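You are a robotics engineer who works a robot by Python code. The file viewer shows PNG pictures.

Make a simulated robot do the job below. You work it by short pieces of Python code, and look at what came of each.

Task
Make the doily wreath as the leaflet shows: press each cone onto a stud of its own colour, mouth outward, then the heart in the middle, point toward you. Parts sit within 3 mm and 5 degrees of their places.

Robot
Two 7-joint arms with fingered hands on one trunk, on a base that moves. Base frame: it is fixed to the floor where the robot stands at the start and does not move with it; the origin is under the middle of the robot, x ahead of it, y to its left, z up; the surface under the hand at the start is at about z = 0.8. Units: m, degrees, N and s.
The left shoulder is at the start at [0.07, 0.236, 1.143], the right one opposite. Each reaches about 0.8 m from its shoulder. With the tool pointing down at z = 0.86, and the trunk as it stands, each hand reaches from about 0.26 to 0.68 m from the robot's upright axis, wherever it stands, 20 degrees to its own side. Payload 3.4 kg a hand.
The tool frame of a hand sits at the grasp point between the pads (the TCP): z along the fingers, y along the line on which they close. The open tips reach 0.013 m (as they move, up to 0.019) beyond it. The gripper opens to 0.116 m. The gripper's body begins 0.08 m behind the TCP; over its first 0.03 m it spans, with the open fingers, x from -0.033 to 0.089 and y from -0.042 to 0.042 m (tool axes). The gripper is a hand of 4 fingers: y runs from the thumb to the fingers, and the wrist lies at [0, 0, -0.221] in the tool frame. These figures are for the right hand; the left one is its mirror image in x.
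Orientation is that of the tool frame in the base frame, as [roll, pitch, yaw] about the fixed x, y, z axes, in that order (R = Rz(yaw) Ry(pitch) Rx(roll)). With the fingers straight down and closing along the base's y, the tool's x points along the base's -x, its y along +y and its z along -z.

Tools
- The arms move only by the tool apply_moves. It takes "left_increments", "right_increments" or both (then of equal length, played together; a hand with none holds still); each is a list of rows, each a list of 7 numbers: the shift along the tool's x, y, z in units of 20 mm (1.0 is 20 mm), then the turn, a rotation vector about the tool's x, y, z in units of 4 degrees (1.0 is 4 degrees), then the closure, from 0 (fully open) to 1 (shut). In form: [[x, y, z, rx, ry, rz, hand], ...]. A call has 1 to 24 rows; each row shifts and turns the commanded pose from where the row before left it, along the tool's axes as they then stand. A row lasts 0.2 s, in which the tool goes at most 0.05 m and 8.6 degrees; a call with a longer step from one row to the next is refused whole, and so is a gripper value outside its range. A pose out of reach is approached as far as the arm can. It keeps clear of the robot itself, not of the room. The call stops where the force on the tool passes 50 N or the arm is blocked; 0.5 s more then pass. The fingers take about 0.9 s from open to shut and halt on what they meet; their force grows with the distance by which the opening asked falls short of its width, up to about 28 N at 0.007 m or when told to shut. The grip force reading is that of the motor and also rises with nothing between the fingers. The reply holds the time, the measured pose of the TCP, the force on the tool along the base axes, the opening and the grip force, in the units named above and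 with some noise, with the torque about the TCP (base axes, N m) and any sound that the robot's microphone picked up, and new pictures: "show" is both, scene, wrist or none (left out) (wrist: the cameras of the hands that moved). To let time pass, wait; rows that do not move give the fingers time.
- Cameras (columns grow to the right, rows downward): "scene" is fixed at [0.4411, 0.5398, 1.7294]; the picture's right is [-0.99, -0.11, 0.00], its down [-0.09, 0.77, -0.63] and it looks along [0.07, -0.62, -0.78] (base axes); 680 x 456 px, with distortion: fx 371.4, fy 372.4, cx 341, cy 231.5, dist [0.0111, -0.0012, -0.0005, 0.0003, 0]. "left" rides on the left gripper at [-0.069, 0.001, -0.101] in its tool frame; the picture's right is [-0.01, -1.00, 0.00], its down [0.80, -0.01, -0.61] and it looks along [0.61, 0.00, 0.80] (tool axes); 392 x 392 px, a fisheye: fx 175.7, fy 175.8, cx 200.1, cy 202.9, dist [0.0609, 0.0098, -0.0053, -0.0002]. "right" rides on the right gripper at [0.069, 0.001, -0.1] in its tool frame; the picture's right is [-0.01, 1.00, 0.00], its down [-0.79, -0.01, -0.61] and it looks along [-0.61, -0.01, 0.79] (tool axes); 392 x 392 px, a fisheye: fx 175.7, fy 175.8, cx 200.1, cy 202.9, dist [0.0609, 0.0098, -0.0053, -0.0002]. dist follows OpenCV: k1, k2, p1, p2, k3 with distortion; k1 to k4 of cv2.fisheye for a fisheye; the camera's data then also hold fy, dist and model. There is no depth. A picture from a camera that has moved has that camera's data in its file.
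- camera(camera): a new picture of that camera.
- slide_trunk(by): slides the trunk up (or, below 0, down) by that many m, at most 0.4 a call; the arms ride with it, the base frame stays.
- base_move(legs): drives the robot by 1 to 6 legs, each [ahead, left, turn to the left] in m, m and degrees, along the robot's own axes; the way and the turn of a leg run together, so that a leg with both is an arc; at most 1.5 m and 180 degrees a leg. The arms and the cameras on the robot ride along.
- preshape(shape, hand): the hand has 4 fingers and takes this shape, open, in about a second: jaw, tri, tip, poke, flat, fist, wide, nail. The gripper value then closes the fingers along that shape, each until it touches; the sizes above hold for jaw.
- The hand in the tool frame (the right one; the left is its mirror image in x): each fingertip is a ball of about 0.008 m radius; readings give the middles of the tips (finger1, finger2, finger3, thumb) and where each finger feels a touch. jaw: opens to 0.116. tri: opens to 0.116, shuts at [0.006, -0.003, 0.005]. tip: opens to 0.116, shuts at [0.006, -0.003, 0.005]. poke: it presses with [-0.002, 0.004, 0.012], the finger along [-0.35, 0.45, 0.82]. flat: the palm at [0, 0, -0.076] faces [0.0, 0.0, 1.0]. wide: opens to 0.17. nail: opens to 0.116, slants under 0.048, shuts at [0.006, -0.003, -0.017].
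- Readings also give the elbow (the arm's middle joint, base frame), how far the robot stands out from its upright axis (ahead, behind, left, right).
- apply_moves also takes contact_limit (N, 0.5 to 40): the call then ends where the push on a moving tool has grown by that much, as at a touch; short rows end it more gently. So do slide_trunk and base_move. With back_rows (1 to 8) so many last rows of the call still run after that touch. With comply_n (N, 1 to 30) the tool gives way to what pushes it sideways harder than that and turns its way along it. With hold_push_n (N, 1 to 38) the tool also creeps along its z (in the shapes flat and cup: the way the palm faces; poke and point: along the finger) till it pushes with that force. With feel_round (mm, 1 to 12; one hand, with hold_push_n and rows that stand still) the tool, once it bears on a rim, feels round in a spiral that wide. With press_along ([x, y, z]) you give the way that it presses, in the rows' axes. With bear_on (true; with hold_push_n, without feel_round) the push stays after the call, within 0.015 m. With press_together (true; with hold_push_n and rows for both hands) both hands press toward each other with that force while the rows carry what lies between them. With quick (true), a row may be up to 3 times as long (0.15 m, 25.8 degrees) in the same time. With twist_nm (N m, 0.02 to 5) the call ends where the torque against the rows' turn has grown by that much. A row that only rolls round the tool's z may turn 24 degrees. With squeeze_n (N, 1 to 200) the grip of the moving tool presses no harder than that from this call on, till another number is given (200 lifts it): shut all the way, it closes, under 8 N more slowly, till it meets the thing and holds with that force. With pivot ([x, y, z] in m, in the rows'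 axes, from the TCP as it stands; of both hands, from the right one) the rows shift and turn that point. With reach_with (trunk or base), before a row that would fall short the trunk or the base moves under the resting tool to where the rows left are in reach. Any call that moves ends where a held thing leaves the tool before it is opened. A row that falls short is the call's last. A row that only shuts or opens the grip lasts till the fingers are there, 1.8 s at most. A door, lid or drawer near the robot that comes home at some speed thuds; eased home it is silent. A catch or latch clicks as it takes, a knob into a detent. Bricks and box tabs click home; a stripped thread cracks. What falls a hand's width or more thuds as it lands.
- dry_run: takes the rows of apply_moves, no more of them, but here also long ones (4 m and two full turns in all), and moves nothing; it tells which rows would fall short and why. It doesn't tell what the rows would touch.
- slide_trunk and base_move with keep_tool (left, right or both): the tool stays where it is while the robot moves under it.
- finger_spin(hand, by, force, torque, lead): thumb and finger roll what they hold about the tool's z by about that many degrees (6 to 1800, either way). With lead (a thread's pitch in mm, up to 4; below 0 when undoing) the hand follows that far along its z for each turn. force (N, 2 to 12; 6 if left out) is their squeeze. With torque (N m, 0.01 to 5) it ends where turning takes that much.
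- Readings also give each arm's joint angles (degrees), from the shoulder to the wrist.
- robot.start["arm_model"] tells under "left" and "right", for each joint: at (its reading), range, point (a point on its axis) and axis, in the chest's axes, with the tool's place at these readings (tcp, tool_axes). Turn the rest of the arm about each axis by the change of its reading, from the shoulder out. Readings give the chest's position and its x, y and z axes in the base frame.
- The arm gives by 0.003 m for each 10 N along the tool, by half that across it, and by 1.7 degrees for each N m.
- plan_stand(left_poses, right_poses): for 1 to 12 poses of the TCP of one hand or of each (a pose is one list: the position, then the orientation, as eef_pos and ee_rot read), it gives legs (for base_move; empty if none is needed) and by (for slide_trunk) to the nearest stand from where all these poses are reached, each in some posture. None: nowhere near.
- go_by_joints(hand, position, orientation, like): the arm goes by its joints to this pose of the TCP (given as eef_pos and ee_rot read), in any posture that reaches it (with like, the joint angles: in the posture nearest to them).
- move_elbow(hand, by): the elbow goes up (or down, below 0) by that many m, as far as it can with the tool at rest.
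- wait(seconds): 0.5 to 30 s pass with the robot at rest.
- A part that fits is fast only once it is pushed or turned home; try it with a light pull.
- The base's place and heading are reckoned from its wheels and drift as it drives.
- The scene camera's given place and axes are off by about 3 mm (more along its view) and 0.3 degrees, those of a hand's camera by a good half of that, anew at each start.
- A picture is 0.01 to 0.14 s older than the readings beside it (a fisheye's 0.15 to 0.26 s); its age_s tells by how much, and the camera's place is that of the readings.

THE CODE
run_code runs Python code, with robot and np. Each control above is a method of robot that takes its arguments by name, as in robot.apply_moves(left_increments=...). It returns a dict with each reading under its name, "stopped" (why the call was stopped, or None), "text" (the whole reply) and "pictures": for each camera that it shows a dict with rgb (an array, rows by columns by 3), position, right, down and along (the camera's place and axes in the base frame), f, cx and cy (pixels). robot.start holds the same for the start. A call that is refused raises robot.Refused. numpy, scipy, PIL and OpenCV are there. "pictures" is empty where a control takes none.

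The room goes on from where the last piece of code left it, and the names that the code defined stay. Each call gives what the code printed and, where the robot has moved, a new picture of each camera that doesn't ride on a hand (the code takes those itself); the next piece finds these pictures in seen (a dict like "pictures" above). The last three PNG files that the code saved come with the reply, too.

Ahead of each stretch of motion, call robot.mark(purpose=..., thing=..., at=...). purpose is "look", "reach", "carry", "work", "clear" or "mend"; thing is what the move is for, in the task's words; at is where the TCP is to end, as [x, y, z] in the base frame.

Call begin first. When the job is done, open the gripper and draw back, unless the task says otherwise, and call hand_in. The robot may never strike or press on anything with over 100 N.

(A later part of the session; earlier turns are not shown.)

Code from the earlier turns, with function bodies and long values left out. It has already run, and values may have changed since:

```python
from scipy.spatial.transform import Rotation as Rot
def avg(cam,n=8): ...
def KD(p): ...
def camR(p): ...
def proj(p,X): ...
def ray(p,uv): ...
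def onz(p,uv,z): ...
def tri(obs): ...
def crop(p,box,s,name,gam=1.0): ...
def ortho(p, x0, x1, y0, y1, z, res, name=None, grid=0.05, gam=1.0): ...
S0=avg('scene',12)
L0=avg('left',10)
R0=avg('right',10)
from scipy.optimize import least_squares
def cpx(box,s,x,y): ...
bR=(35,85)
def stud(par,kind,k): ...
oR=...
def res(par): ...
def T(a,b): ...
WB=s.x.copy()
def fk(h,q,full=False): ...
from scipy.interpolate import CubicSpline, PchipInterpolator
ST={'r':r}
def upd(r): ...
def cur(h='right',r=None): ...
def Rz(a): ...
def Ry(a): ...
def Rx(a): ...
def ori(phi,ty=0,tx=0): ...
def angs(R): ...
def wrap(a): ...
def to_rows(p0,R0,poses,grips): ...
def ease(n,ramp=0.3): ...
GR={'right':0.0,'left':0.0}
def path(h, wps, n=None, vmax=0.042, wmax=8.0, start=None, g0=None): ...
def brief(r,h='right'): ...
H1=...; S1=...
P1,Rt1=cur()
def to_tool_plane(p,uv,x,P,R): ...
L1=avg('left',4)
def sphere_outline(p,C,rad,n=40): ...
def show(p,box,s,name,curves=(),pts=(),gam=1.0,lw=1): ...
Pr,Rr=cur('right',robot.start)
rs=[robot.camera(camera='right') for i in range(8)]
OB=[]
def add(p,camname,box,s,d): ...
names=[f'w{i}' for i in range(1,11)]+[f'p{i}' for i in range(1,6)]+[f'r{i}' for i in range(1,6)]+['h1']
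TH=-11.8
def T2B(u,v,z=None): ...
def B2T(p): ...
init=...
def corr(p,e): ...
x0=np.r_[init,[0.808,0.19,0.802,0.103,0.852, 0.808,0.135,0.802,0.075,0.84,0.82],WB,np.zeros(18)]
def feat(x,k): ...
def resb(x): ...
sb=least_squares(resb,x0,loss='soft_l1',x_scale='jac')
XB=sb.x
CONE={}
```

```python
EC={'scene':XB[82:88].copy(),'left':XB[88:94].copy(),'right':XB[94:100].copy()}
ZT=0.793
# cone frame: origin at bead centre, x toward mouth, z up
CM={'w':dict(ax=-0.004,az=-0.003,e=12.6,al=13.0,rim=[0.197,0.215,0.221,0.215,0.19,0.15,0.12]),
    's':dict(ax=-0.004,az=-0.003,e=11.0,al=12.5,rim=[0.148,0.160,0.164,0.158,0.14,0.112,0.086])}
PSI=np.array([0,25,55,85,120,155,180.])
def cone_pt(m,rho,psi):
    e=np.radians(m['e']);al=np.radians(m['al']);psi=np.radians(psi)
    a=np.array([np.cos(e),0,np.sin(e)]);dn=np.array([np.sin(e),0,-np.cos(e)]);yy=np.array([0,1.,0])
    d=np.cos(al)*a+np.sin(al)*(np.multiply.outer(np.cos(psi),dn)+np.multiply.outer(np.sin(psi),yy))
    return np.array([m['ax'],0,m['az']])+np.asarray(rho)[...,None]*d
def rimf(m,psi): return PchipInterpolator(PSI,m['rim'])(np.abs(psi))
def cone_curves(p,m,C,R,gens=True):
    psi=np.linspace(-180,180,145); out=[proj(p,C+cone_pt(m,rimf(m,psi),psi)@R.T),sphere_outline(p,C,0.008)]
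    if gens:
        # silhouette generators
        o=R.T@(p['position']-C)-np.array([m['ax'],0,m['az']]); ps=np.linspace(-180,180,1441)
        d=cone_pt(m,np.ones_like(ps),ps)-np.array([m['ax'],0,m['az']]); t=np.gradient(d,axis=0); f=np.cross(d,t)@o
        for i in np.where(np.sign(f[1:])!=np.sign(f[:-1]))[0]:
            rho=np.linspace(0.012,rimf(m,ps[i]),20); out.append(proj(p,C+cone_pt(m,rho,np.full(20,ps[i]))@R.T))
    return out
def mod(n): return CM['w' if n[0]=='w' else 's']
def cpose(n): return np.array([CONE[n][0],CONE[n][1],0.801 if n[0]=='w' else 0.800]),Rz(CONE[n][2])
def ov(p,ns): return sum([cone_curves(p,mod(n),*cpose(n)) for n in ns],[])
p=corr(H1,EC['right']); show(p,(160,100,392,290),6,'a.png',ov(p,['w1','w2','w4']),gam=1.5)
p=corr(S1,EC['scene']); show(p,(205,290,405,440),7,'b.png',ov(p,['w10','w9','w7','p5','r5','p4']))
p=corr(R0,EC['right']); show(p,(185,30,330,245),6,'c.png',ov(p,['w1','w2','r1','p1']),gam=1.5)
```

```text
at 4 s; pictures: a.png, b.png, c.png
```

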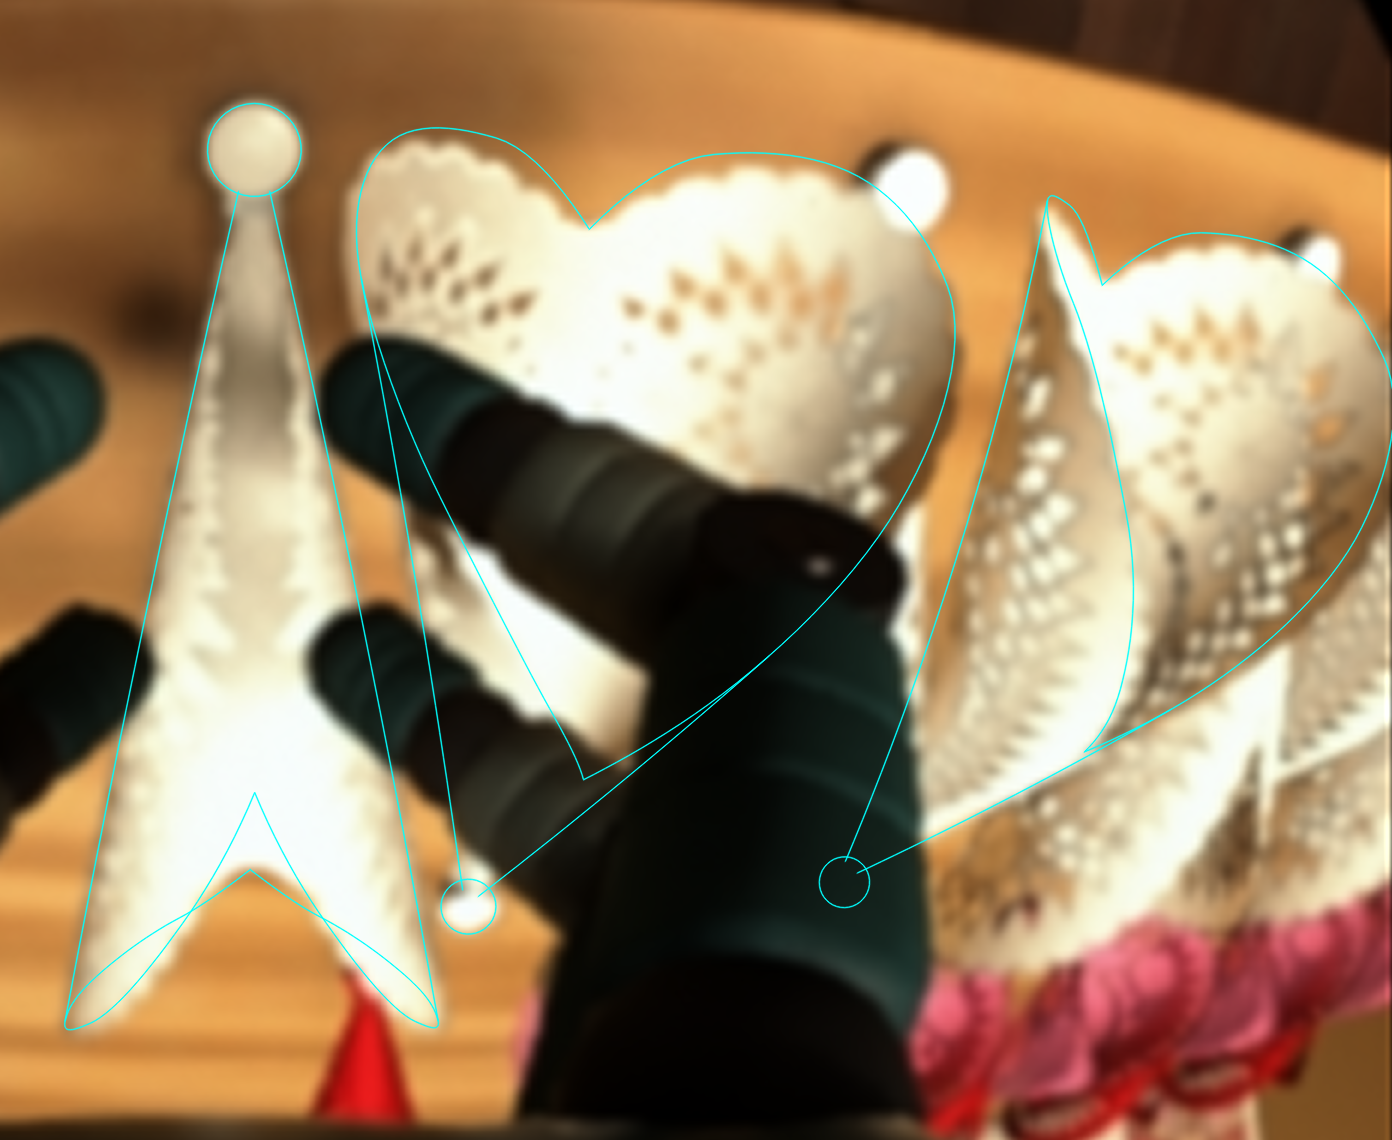

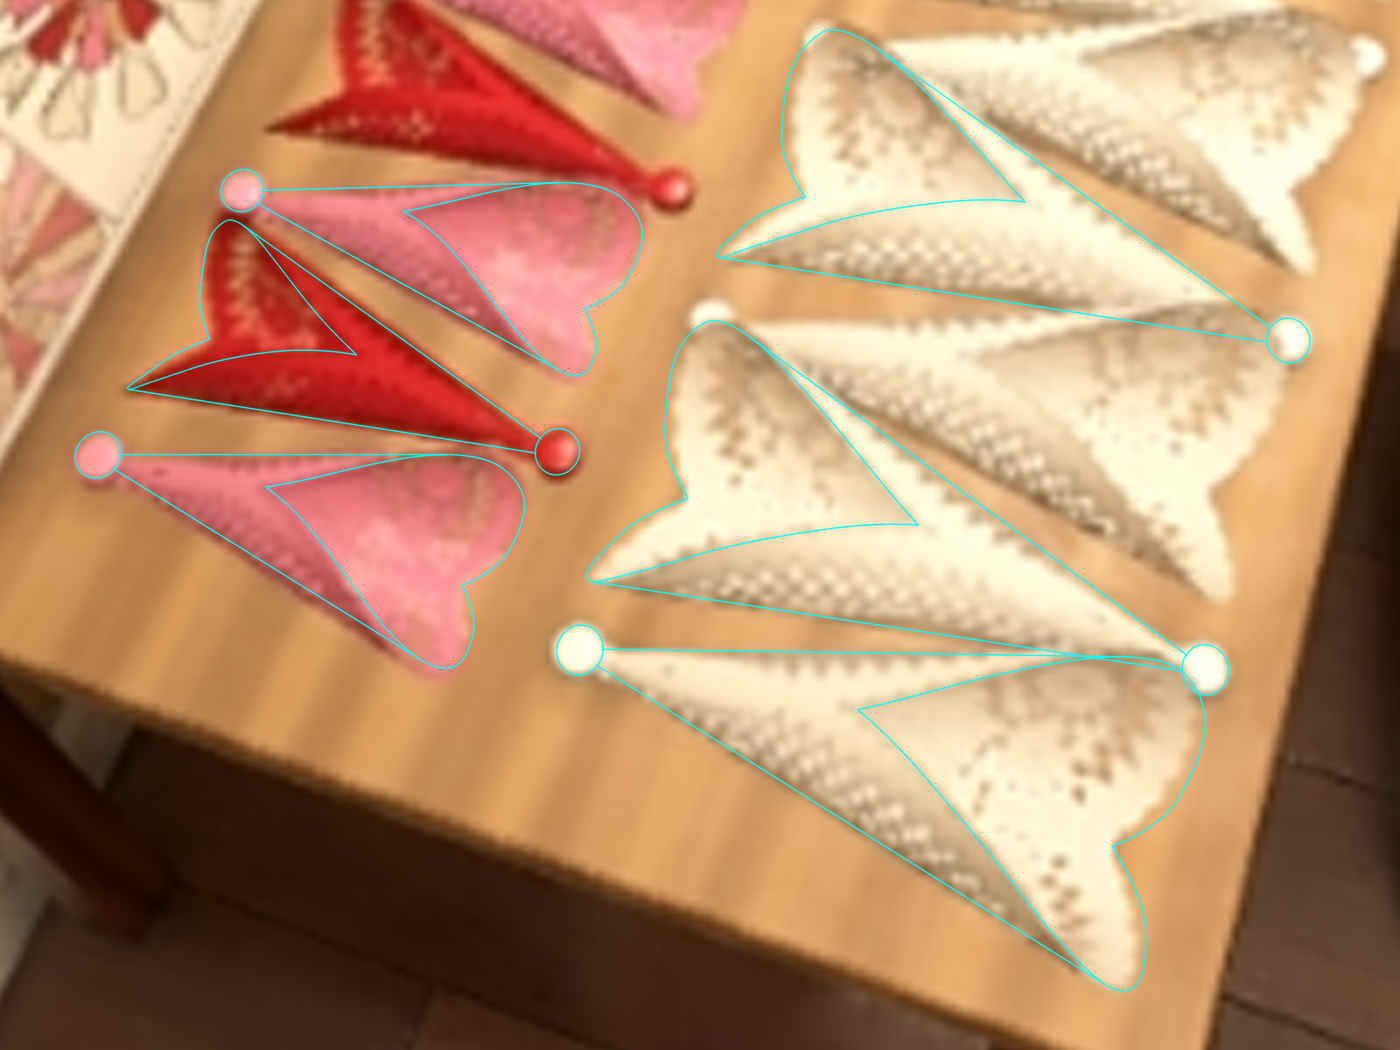

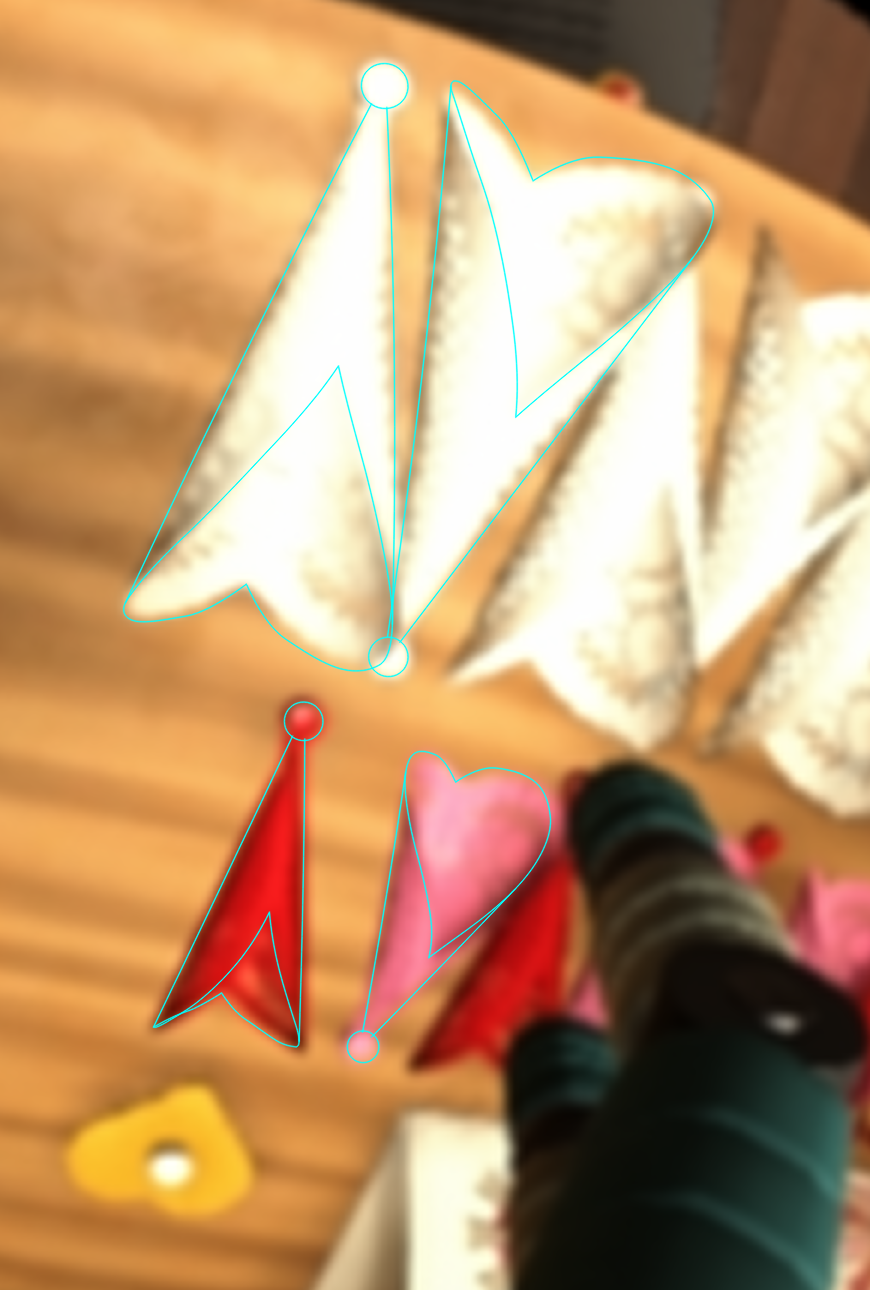

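```python
def pad(rows,n): return rows+[[0,0,0,0,0,0,rows[-1][6]]]*(n-len(rows))
def dry2(wl,wr,n=24):
    kw={}
    if wl: kw['left_increments']=path('left',wl,n=n)[0]
    if wr: kw['right_increments']=path('right',wr,n=n)[0]
    try: t=robot.dry_run(**kw)['text']
    except robot.Refused as e: t='REFUSED '+str(e)
    return '\n'.join(l for l in t.split('\n') if 'fingertips at' not in l)
for th in (180,150,120,90):
  for sep in (0.145,0.104):
    d=np.array([np.cos(np.radians(th)),np.sin(np.radians(th)),0]); mid=np.array([0.40,0,0.92])
    pl=mid+d*sep/2+[0,0,0.025]; pr=mid-d*sep/2
    ph=th+180
    dl=wrap(ph-245); dr=(th-180)-168 if th==180 else ph-168
    print(th,sep,dry2([(pl,(ph,0,0),0.2,dl)],[(pr,(ph,0,0),0.72,dr)]))
```

```text
180 0.145 left hand would fall short: row 7, 8, 9, 10, 11, 12, 13, 14, 15, 16, 17, 18, 19, 20, 21, 22, 23, 24 (row 7: joint 4 at its end (1 is at the shoulder); short by 0.017 m and 4.0 degrees; another posture of the arm reaches the last pose; with reach_with the robot looks for a place from which the rows are in reach)
180 0.104 left hand would fall short: row 7, 8, 9, 10, 11, 12, 13, 14, 15, 16, 17, 18, 19, 20, 21, 22, 23, 24 (row 7: joint 4 at its end (1 is at the shoulder); short by 0.008 m and 2.0 degrees; another posture of the arm reaches the last pose; with reach_with the robot looks for a place from which the rows are in reach)
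150 0.145 left hand would fall short: row 8, 9, 10, 11, 12, 13, 14, 15, 16, 17, 18, 19, 20, 21, 22, 23, 24 (row 8: joint 4 at its end (1 is at the shoulder); short by 0.023 m and 4.0 degrees; another posture of the arm reaches the last pose; with reach_with the robot looks for a place from which the rows are in reach)
150 0.104 left hand would fall short: row 8, 9, 10, 11, 12, 13, 14, 15, 16, 17, 19 (row 8: joint 4 at its end (1 is at the shoulder); short by 0.013 m and 2.0 degrees; another posture of the arm reaches the last pose; with reach_with the robot looks for a place from which the rows are in reach)
120 0.145 left hand would fall short: row 9, 10, 12 (row 9: joint 4 at its end (1 is at the shoulder); short by 0.011 m and 1.0 degrees; another posture of the arm reaches the last pose; with reach_with the robot looks for a place from which the rows are in reach)
120 0.104 left hand would fall short: row 10 (row 10: joint 4 at its end (1 is at the shoulder); short by 0.023 m and 3.0 degrees; another posture of the arm reaches the last pose; with reach_with the robot looks for a place from which the rows are in reach)
90 0.145 every row is in reach
90 0.104 every row is in reach
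at 4 s; pictures: scene
```

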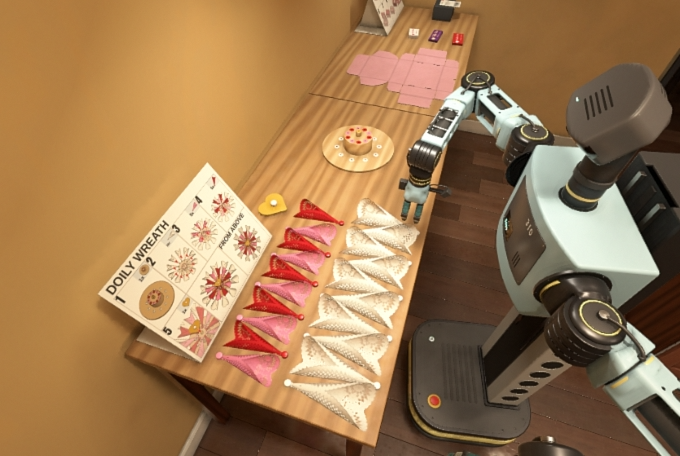

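```python
for sep in (0.08,0.05,0.0):
    d=np.array([0,1.,0]); mid=np.array([0.40,0,0.92])
    print(sep,dry2([(mid+d*sep/2+[0,0,0.025],(270,0,0),0.2,25)],[(mid-d*sep/2,(270,0,0),0.72,102)]))
def hand_wire(p,P,R,sx=1):
    out=[]
    def box(x0,x1,y0,y1,z0,z1):
        c=np.array([[x,y,z] for x in(x0,x1) for y in(y0,y1) for z in(z0,z1)])*[sx,1,1]
        for i,j in[(0,1),(2,3),(4,5),(6,7),(0,2),(1,3),(4,6),(5,7),(0,4),(1,5),(2,6),(3,7)]: out.append(proj(p,P+c[[i,j]]@R.T))
    box(-0.033,0.033,-0.042,0.042,-0.125,-0.078); box(-0.053,-0.03,-0.012,0.012,-0.135,-0.1); box(0.06,0.089,-0.012,0.012,-0.122,-0.092)
    out.append(sphere_outline(p,P+R@[0,0,-0.221],0.05))
    return out
p=corr(S1,EC['scene']); show(p,(385,130,465,230),10,'a.png',hand_wire(p,P1,Rt1))
p=corr(S0,EC['scene']); show(p,(345,15,425,155),8,'b.png',hand_wire(p,Pr,Rr))
```

```text
0.08 every row is in reach
0.05 every row is in reach
0.0 left hand would fall short: row 21, 22 (row 21: the arm would meet the other arm; short by 0.016 m and 1.0 degrees; another posture of the arm reaches the last pose; with reach_with the robot looks for a place from which the rows are in reach)
right hand would fall short: row 21, 22 (row 21: the arm would meet the other arm; short by 0.01 m and 4.0 degrees; another posture of the arm reaches the last pose; with reach_with the robot looks for a place from which the rows are in reach)
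at 4 s; pictures: scene, a.png, b.png
```

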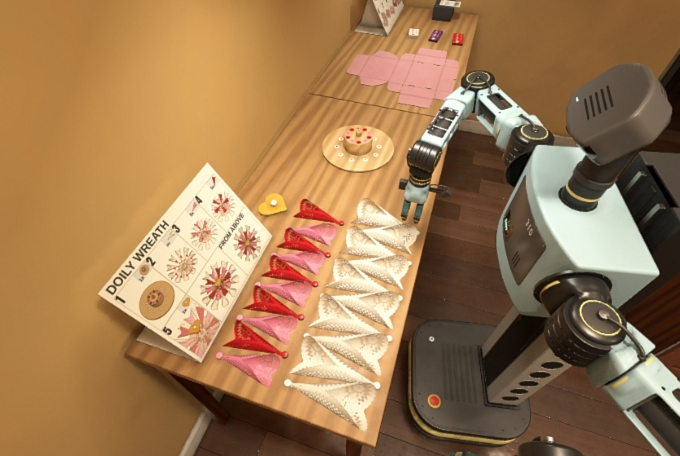

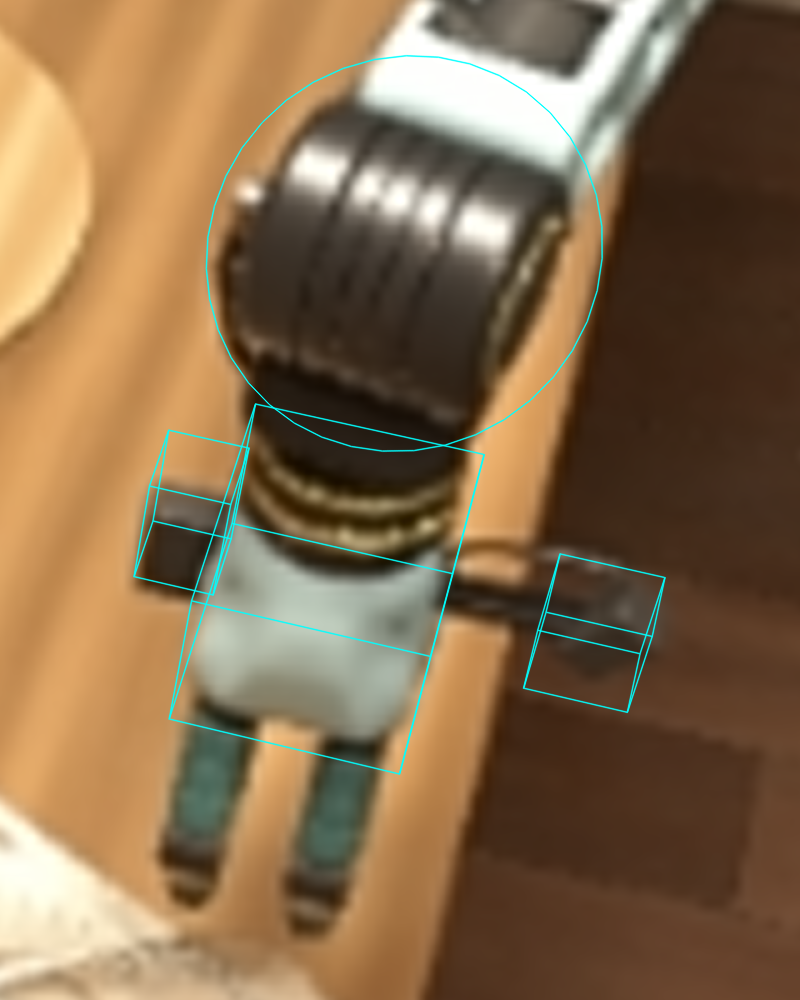

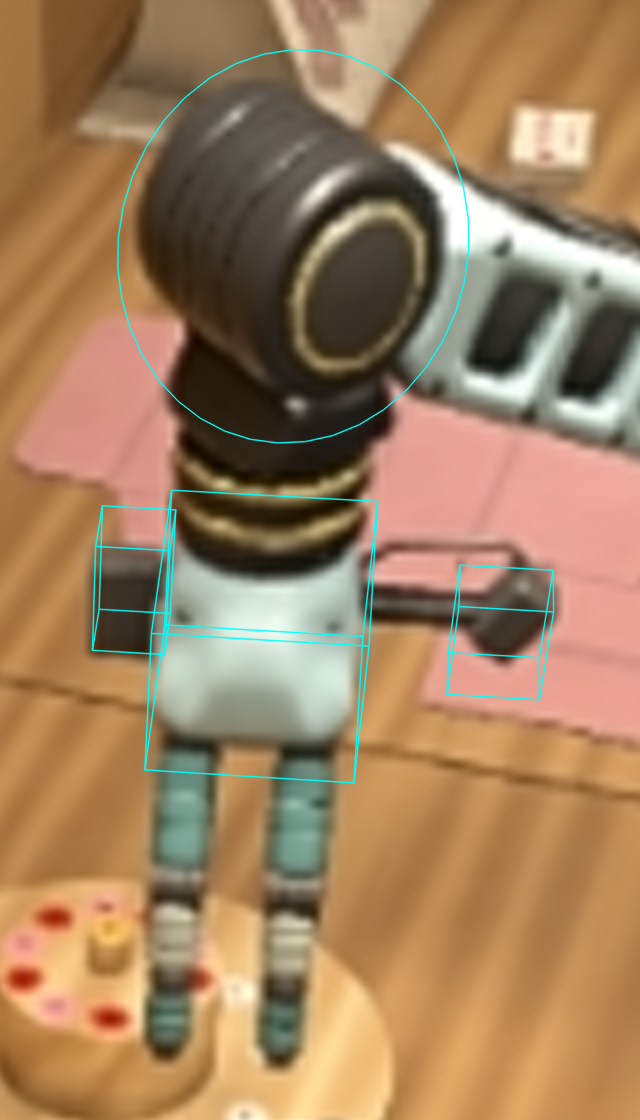

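```python
def leg_to(u,v,hd):
    x,y,h=ST['r']['robot x, y, heading']; q=T2B(u,v); dh=wrap(TH+hd-h)
    d=Rz(-h)@np.array([q[0]-x,q[1]-y,0])
    # arc: constant body velocity
    t=np.radians(dh)
    if abs(t)>1e-6:
        V=np.array([[np.sin(t),-(1-np.cos(t))],[1-np.cos(t),np.sin(t)]])/t; d=np.linalg.solve(V,d[:2])
    return [float(d[0]),float(d[1]),float(dh)]
leg=leg_to(0.06,-0.21,20); print(leg)
g=T2B(0.532-0.164,-0.0968,0.83)
robot.mark(purpose='reach',thing='white cone',at=[float(v) for v in g])
r=upd(robot.base_move(legs=[leg])); brief(r); brief(r,'left')
print(B2T([*r['robot x, y, heading'][:2],0]),r['chest position'],r['right_elbow'],r['left_elbow'])
H2=avg('right',4); L2=avg('left',4); S2=avg('scene',4)
p=corr(H2,EC['right']); show(p,(0,0,392,392),3,'a.png',ov(p,['w1','w2','r1','p1']),[proj(p,[stud(XB[74:82],k,i) for k in 'wu' for i in range(10)])],gam=1.3)
p=corr(L2,EC['left']); show(p,(0,0,392,392),3,'b.png',ov(p,['w10','w9','w8','p5']),gam=1.3)
```

```text
[-1.8522032623111172e-05, -0.2167522144048491, 8.400000000000006]
t 6.3 stopped None pos [0.3574, -0.3918, 0.8851] ang [ 1.762e+02 -3.000e-01 -1.000e-01] F [0.2, 0.3, 0.0] T [-0.01, 0.01, 0.02] gap 0.031 gf 0.1
   tips [[0.0192, 0.0247, 0.004], [-0.0194, 0.024, 0.0042], [-0.0193, -0.0236, 0.0039], [0.019, -0.0248, 0.0044]] q [86.9, 76.4, -96.4, 142.1, 81.9, -84.6, -11.9] base [0.0144, -0.2092, 8.1]
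t 6.3 stopped None pos [0.1643, 0.2888, 1.028] ang [-1.068e+02  1.000e-01  5.000e-01] F [0.0, 0.0, -0.1] T [-0.01, -0.01, 0.02] gap 0.1159 gf 0.1
   tips [[-0.019, 0.0664, 0.0056], [0.0187, 0.0658, 0.0046], [0.0196, -0.0664, 0.0048], [-0.0192, -0.066, 0.0049]] q [90.4, 127.1, -68.6, 130.3, -75.5, 106.2, -19.7] base [0.0144, -0.2092, 8.1]
[ 0.05687626 -0.20183431  0.        ] [0.0165, -0.2092, 1.1462] [0.246, -0.6775, 1.138] [-0.1262, 0.2471, 1.1545]
at 6 s; pictures: scene, a.png, b.png
```

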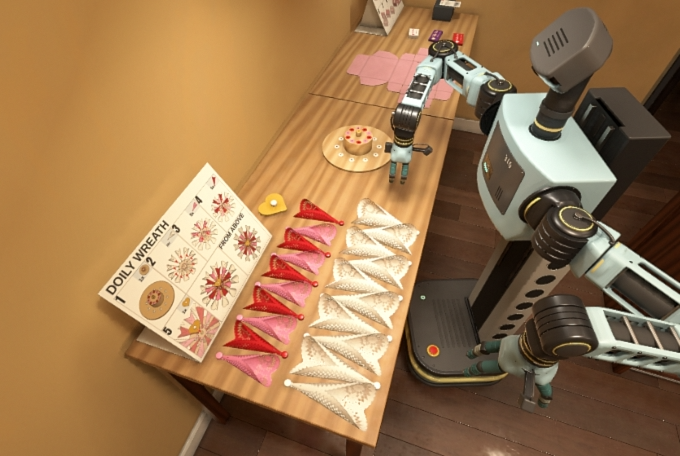

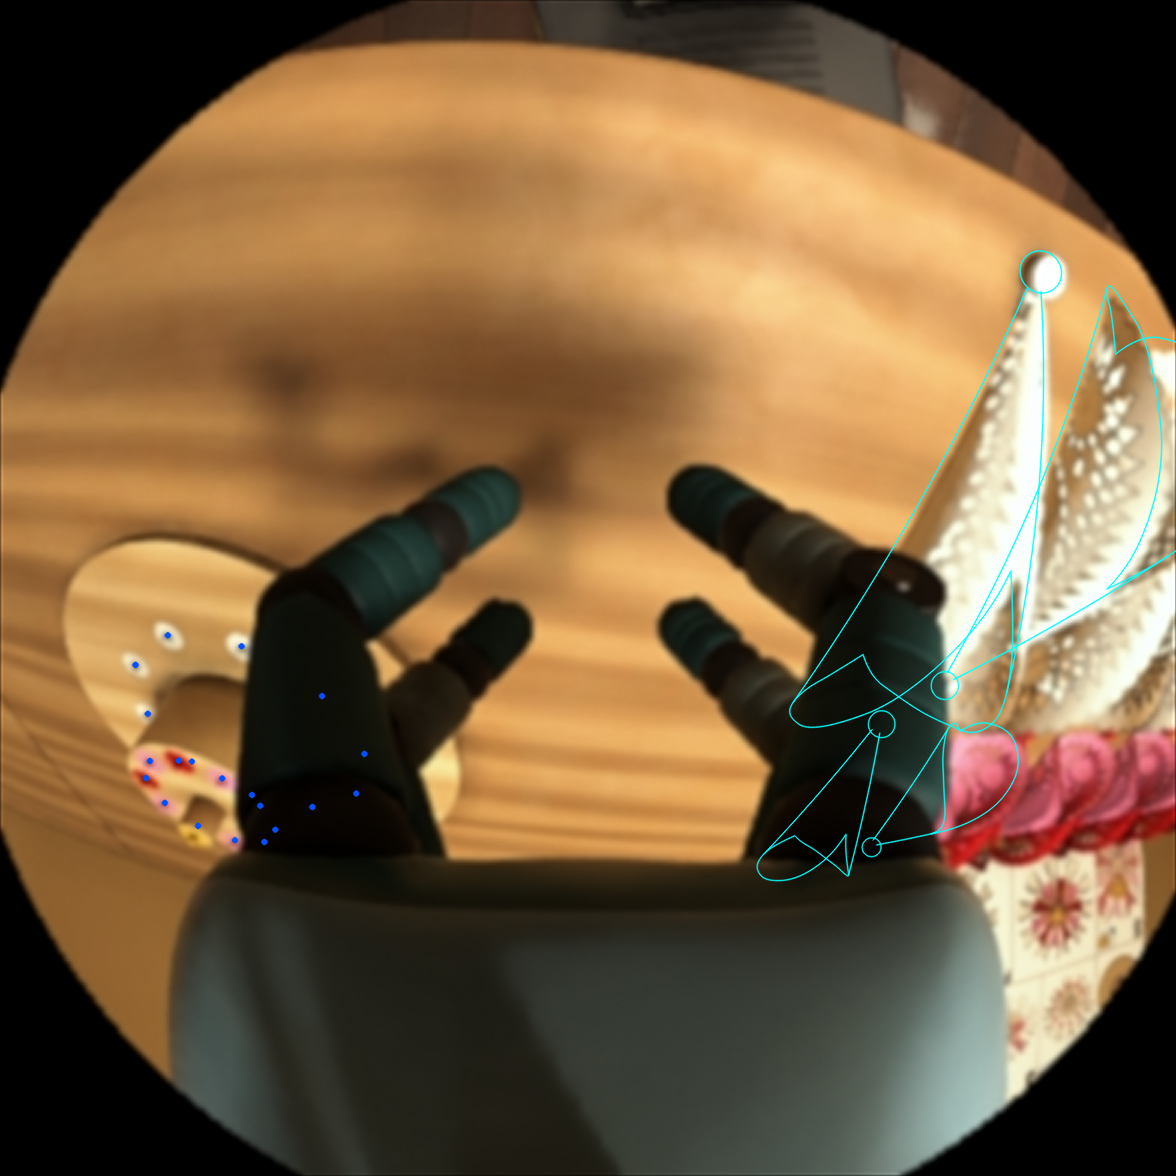

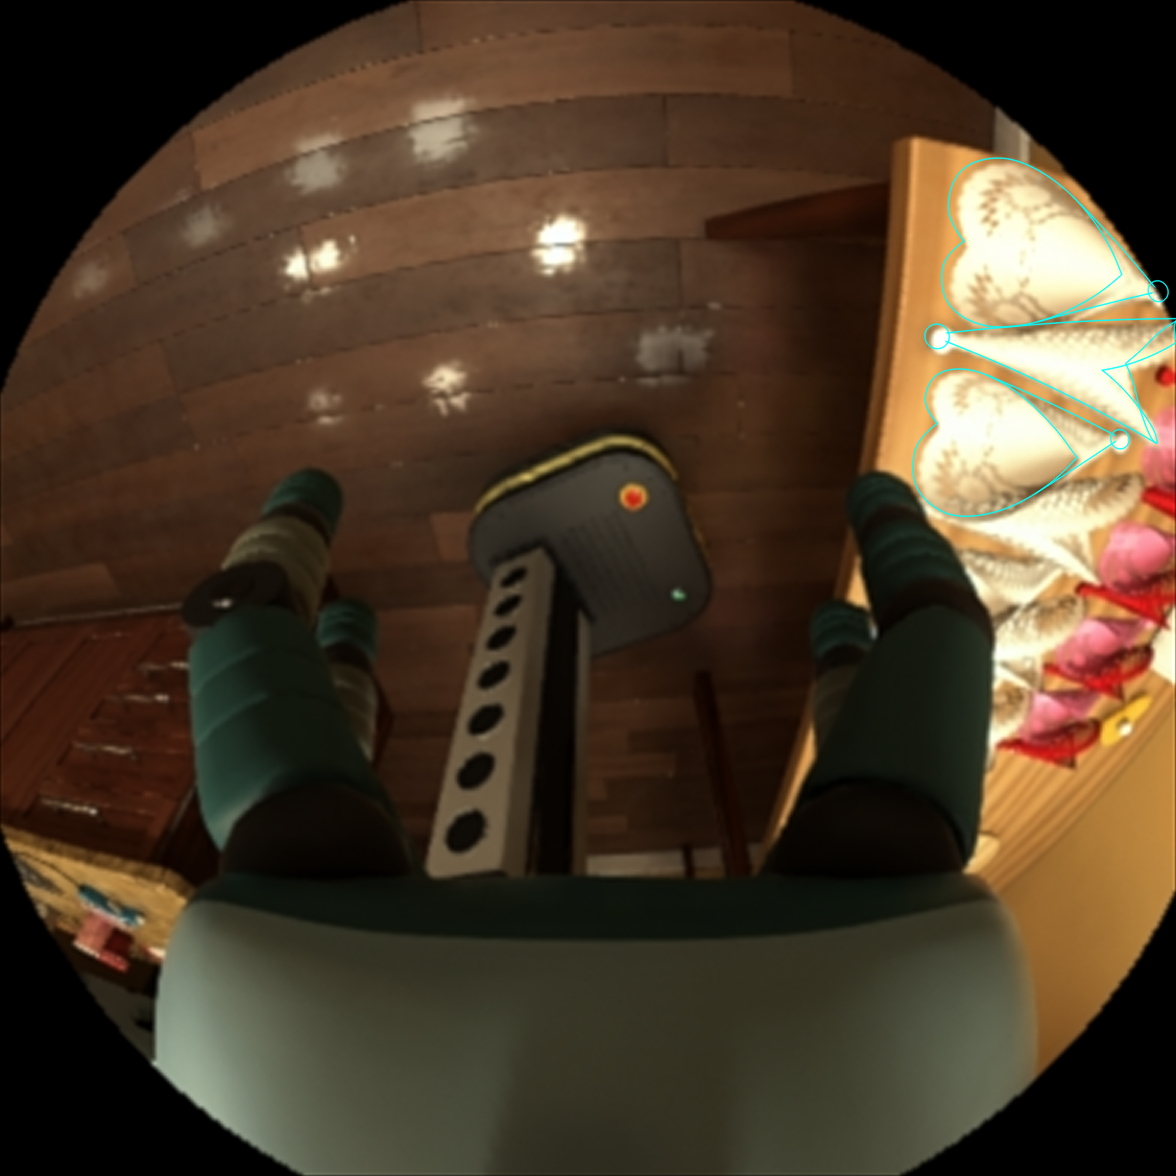

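```python
CM['w'].update(al=12.9,rim=[0.197,0.212,0.217,0.213,0.192,0.152,0.12])
CM['s'].update(al=13.0,e=11.5,rim=[0.148,0.160,0.165,0.160,0.143,0.112,0.088])
def cloud(m,C,R):
    ps=np.linspace(-180,180,73); f=np.linspace(0.04,1,70)
    pts=cone_pt(m,np.outer(f,rimf(m,ps)),np.tile(ps,(70,1))).reshape(-1,3)
    b=np.random.RandomState(0).randn(200,3); b=0.008*b/np.linalg.norm(b,axis=1)[:,None]
    return C+np.r_[pts,b]@R.T
def finger_chain(y):
    # y: lateral place of ball; returns mcp,pip,tip (y,z)
    M=np.array([0.030,-0.075]);Tp=np.array([y,0.005]);l1,l2=0.047,0.0465
    d=np.linalg.norm(Tp-M);a=(l1*l1-l2*l2+d*d)/(2*d);h=np.sqrt(max(l1*l1-a*a,0));e=(Tp-M)/d
    return M,M+a*e+h*np.array([e[1],-e[0]]),Tp
def hand_pts(P,R,gap,gap2=None):
    out=[];rad=[]
    for x,g in((0.019,gap),(-0.019,gap if gap2 is None else gap2)):
        M,K,Tp=finger_chain(g/2+0.008)
        for sg in(1,-1):
            for A,B,ra,rb in((Tp,K,0.008,0.0105),(K,M,0.0115,0.0115)):
                for t in np.linspace(0,1,9):
                    q=A+(B-A)*t; out.append([x,sg*q[0],q[1]]); rad.append(ra+(rb-ra)*t)
    return P+np.array(out)@R.T,np.array(rad)
from scipy.spatial import cKDTree
def clear(P,R,gap,cl):
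    h,rad=hand_pts(P,R,gap); return (cKDTree(cl).query(h)[0]-rad).min()
print(finger_chain(0.0247),finger_chain(0.066))
def wide_grasp(n,s,h,pitch=0):
    C,Rc=cpose(n); R=ori(CONE[n][2]+180,pitch)
    ball=C+Rc@np.array([s,0,h]); return ball-R@[0,0,0.005],R
for n,nb,ss,hs,gs in(('w4',['w3','w5'],(0.155,0.164,0.17),(0.028,0.032,0.036),(0.09,0.096)),('p3',['r3','r4'],(0.118,0.123,0.128),(0.02,0.024,0.028),(0.07,0.076))):
    own=cloud(mod(n),*cpose(n)); oth=np.vstack([cloud(mod(k),*cpose(k)) for k in nb])
    for s_ in ss:
        for h_ in hs:
            print(n,s_,h_,[(g_,round(1e3*clear(*wide_grasp(n,s_,h_),g_,own),1),round(1e3*clear(*wide_grasp(n,s_,h_),g_,oth),1)) for g_ in gs])
```

```text
(array([ 0.03 , -0.075]), array([ 0.05133051, -0.0331191 ]), array([0.0247, 0.005 ])) (array([ 0.03 , -0.075]), array([ 0.06285751, -0.04139369]), array([0.066, 0.005]))
w4 0.155 0.028 [(0.09, np.float64(4.1), np.float64(-6.9)), (0.096, np.float64(6.7), np.float64(-7.4))]
w4 0.155 0.032 [(0.09, np.float64(3.4), np.float64(-7.5)), (0.096, np.float64(6.3), np.float64(-7.4))]
w4 0.155 0.036 [(0.09, np.float64(3.1), np.float64(-4.1)), (0.096, np.float64(6.0), np.float64(-4.9))]
w4 0.164 0.028 [(0.09, np.float64(2.2), np.float64(-6.7)), (0.096, np.float64(4.7), np.float64(-7.5))]
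w4 0.164 0.032 [(0.09, np.float64(1.8), np.float64(-3.7)), (0.096, np.float64(4.4), np.float64(-4.7))]
w4 0.164 0.036 [(0.09, np.float64(1.3), np.float64(-0.4)), (0.096, np.float64(4.2), np.float64(-1.2))]
w4 0.17 0.028 [(0.09, np.float64(1.1), np.float64(-4.6)), (0.096, np.float64(3.4), np.float64(-5.5))]
w4 0.17 0.032 [(0.09, np.float64(0.6), np.float64(-1.3)), (0.096, np.float64(3.3), np.float64(-2.1))]
w4 0.17 0.036 [(0.09, np.float64(-0.1), np.float64(2.1)), (0.096, np.float64(2.8), np.float64(1.3))]
p3 0.118 0.02 [(0.07, np.float64(2.3), np.float64(-7.6)), (0.076, np.float64(5.1), np.float64(-6.7))]
p3 0.118 0.024 [(0.07, np.float64(1.7), np.float64(-5.0)), (0.076, np.float64(4.6), np.float64(-6.6))]
p3 0.118 0.028 [(0.07, np.float64(1.6), np.float64(-2.2)), (0.076, np.float64(4.5), np.float64(-3.7))]
p3 0.123 0.02 [(0.07, np.float64(1.3), np.float64(-5.9)), (0.076, np.float64(4.1), np.float64(-7.4))]
p3 0.123 0.024 [(0.07, np.float64(0.7), np.float64(-3.3)), (0.076, np.float64(3.6), np.float64(-5.0))]
p3 0.123 0.028 [(0.07, np.float64(0.5), np.float64(-0.4)), (0.076, np.float64(3.3), np.float64(-1.8))]
p3 0.128 0.02 [(0.07, np.float64(0.2), np.float64(-4.3)), (0.076, np.float64(3.1), np.float64(-6.0))]
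p3 0.128 0.024 [(0.07, np.float64(-0.4), np.float64(-1.5)), (0.076, np.float64(2.5), np.float64(-3.1))]
p3 0.128 0.028 [(0.07, np.float64(-0.7), np.float64(1.5)), (0.076, np.float64(2.3), np.float64(0.2))]
at 6 s; pictures: none, as the robot has not moved
```

```python
def TP(u,v,z): return T2B(u,v,z)
def go(wl=None,wr=None,n=None,check=True,**kw):
    ns=[len(path(h,w)[0]) for h,w in(('left',wl),('right',wr)) if w]
    n=max(ns+[n or 0]); rows={}
    if wl: rows['left']=path('left',wl,n=n)[0]
    if wr: rows['right']=path('right',wr,n=n)[0]
    if check:
        k=int(np.ceil(n/24)); a={}
        for h,w in(('left',wl),('right',wr)):
            if w: a[h+'_increments']=rows[h] if k==1 else path(h,w,n=24)[0]
        t=robot.dry_run(**a)['text']
        if 'short' in t: 
            print('\n'.join(l for l in t.split('\n') if 'fingertips at' not in l)); raise RuntimeError('not in reach')
    k=int(np.ceil(n/24)); cuts=np.linspace(0,n,k+1).round().astype(int)
    for i in range(k):
        r=upd(robot.apply_moves(**{h+'_increments':v[cuts[i]:cuts[i+1]] for h,v in rows.items()},**kw))
        for h,v in rows.items(): GR[h]=v[cuts[i+1]-1][6]
        if r['stopped']: print('STOPPED',r['stopped']); break
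    return r
def mark(purpose,thing,at): robot.mark(purpose=purpose,thing=thing,at=[round(float(v),4) for v in at])
Pg,Rg=wide_grasp('w2',0.167,0.039); print(Pg,angs(Rg))
mark('reach','white cone',Pg)
wl=[(TP(0.31,0.16,0.985),(TH-45,0,0),0.1),(Pg+[0,0,0.058],angs(Rg),0.18)]
wr=[(TP(0.56,-0.27,0.965),(TH+25,5,0),0.72,-163)]
print(len(path('left',wl)[0]),len(path('right',wr)[0]))
print(np.round(ori(0,5)[:,2],3))
print(dry2(wl,wr))
```

```text
[ 0.33766635 -0.1687025   0.845     ] [-12.05272374  -0.           0.        ]
16 24
[ 0.087  0.    -0.996]
every row is in reach
at 6 s; pictures: scene
```

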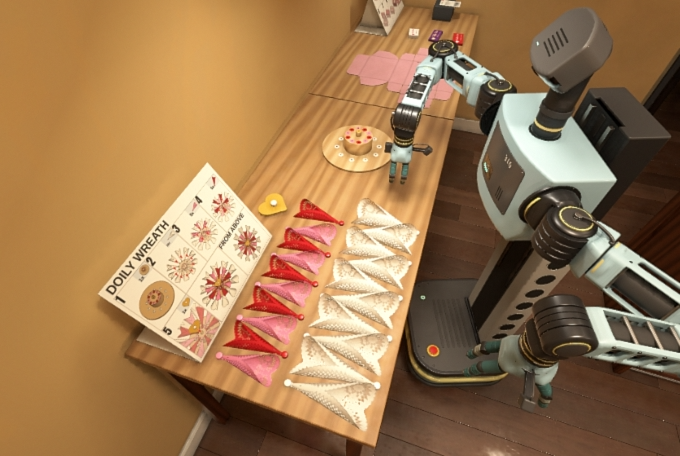

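```python
wr=[(TP(0.56,-0.27,0.965),(TH+25,-5,0),0.72,-163)]
r=go(wl,wr); brief(r); brief(r,'left')
L3=avg('left',4); H3=avg('right',4)
p=corr(L3,EC['left']); P,R=cur('left')
show(p,(60,40,340,300),5,'a.png',ov(p,['w2','w1','w3'])+[(sphere_outline(p,P+R@t,0.008),(255,255,0)) for t in r['left_fingertips']],gam=1.3)
p=corr(H3,EC['right']); show(p,(0,0,392,392),3,'b.png',ov(p,['w1','w2','r1','p1']),[proj(p,[stud(XB[74:82],k,i) for k in 'wu' for i in range(10)])],gam=1.3)
MOUNT=[]
def logmount(h,p):
    P,R=cur(h); MOUNT.append((h,R.T@(p['position']-P),camR(p)@R)); return MOUNT[-1][1].round(4)
print(logmount('left',L3),logmount('right',H3))
```

```text
t 12.3 stopped None pos [0.4923, -0.3776, 0.9649] ang [13.2 -5.1  0.3] F [0.2, -0.4, 0.4] T [0.02, 0.01, 0.0] gap 0.031 gf 0.2
   tips [[0.0192, 0.0247, 0.004], [-0.0191, 0.0244, 0.0048], [-0.0184, -0.0238, 0.0056], [0.019, -0.0248, 0.0044]] q [92.5, 56.3, -87.0, 105.8, 96.3, -97.8, 134.9] base [0.0144, -0.2092, 8.1]
   >> left joints allow a turn about the tool's z of: [340.0, -10.0]
   >> right joints allow a turn about the tool's z of: [30.0, -300.0]
t 12.3 stopped None pos [0.3368, -0.1667, 0.9018] ang [-12.2  -0.3   0.2] F [0.0, 0.2, 0.3] T [-0.02, -0.04, 0.02] gap 0.0948 gf 0.1
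   tips [[-0.0188, 0.0557, 0.0054], [0.0186, 0.055, 0.0046], [0.0189, -0.0563, 0.005], [-0.0186, -0.0564, 0.0035]] q [74.7, 18.5, -82.8, 117.1, -102.0, 98.7, 166.4] base [0.0144, -0.2092, 8.1]
   >> left joints allow a turn about the tool's z of: [340.0, -10.0]
   >> right joints allow a turn about the tool's z of: [30.0, -300.0]
[-0.0674 -0.     -0.0988] [ 0.069   0.0001 -0.0998]
at 12 s; pictures: scene, a.png, b.png
```

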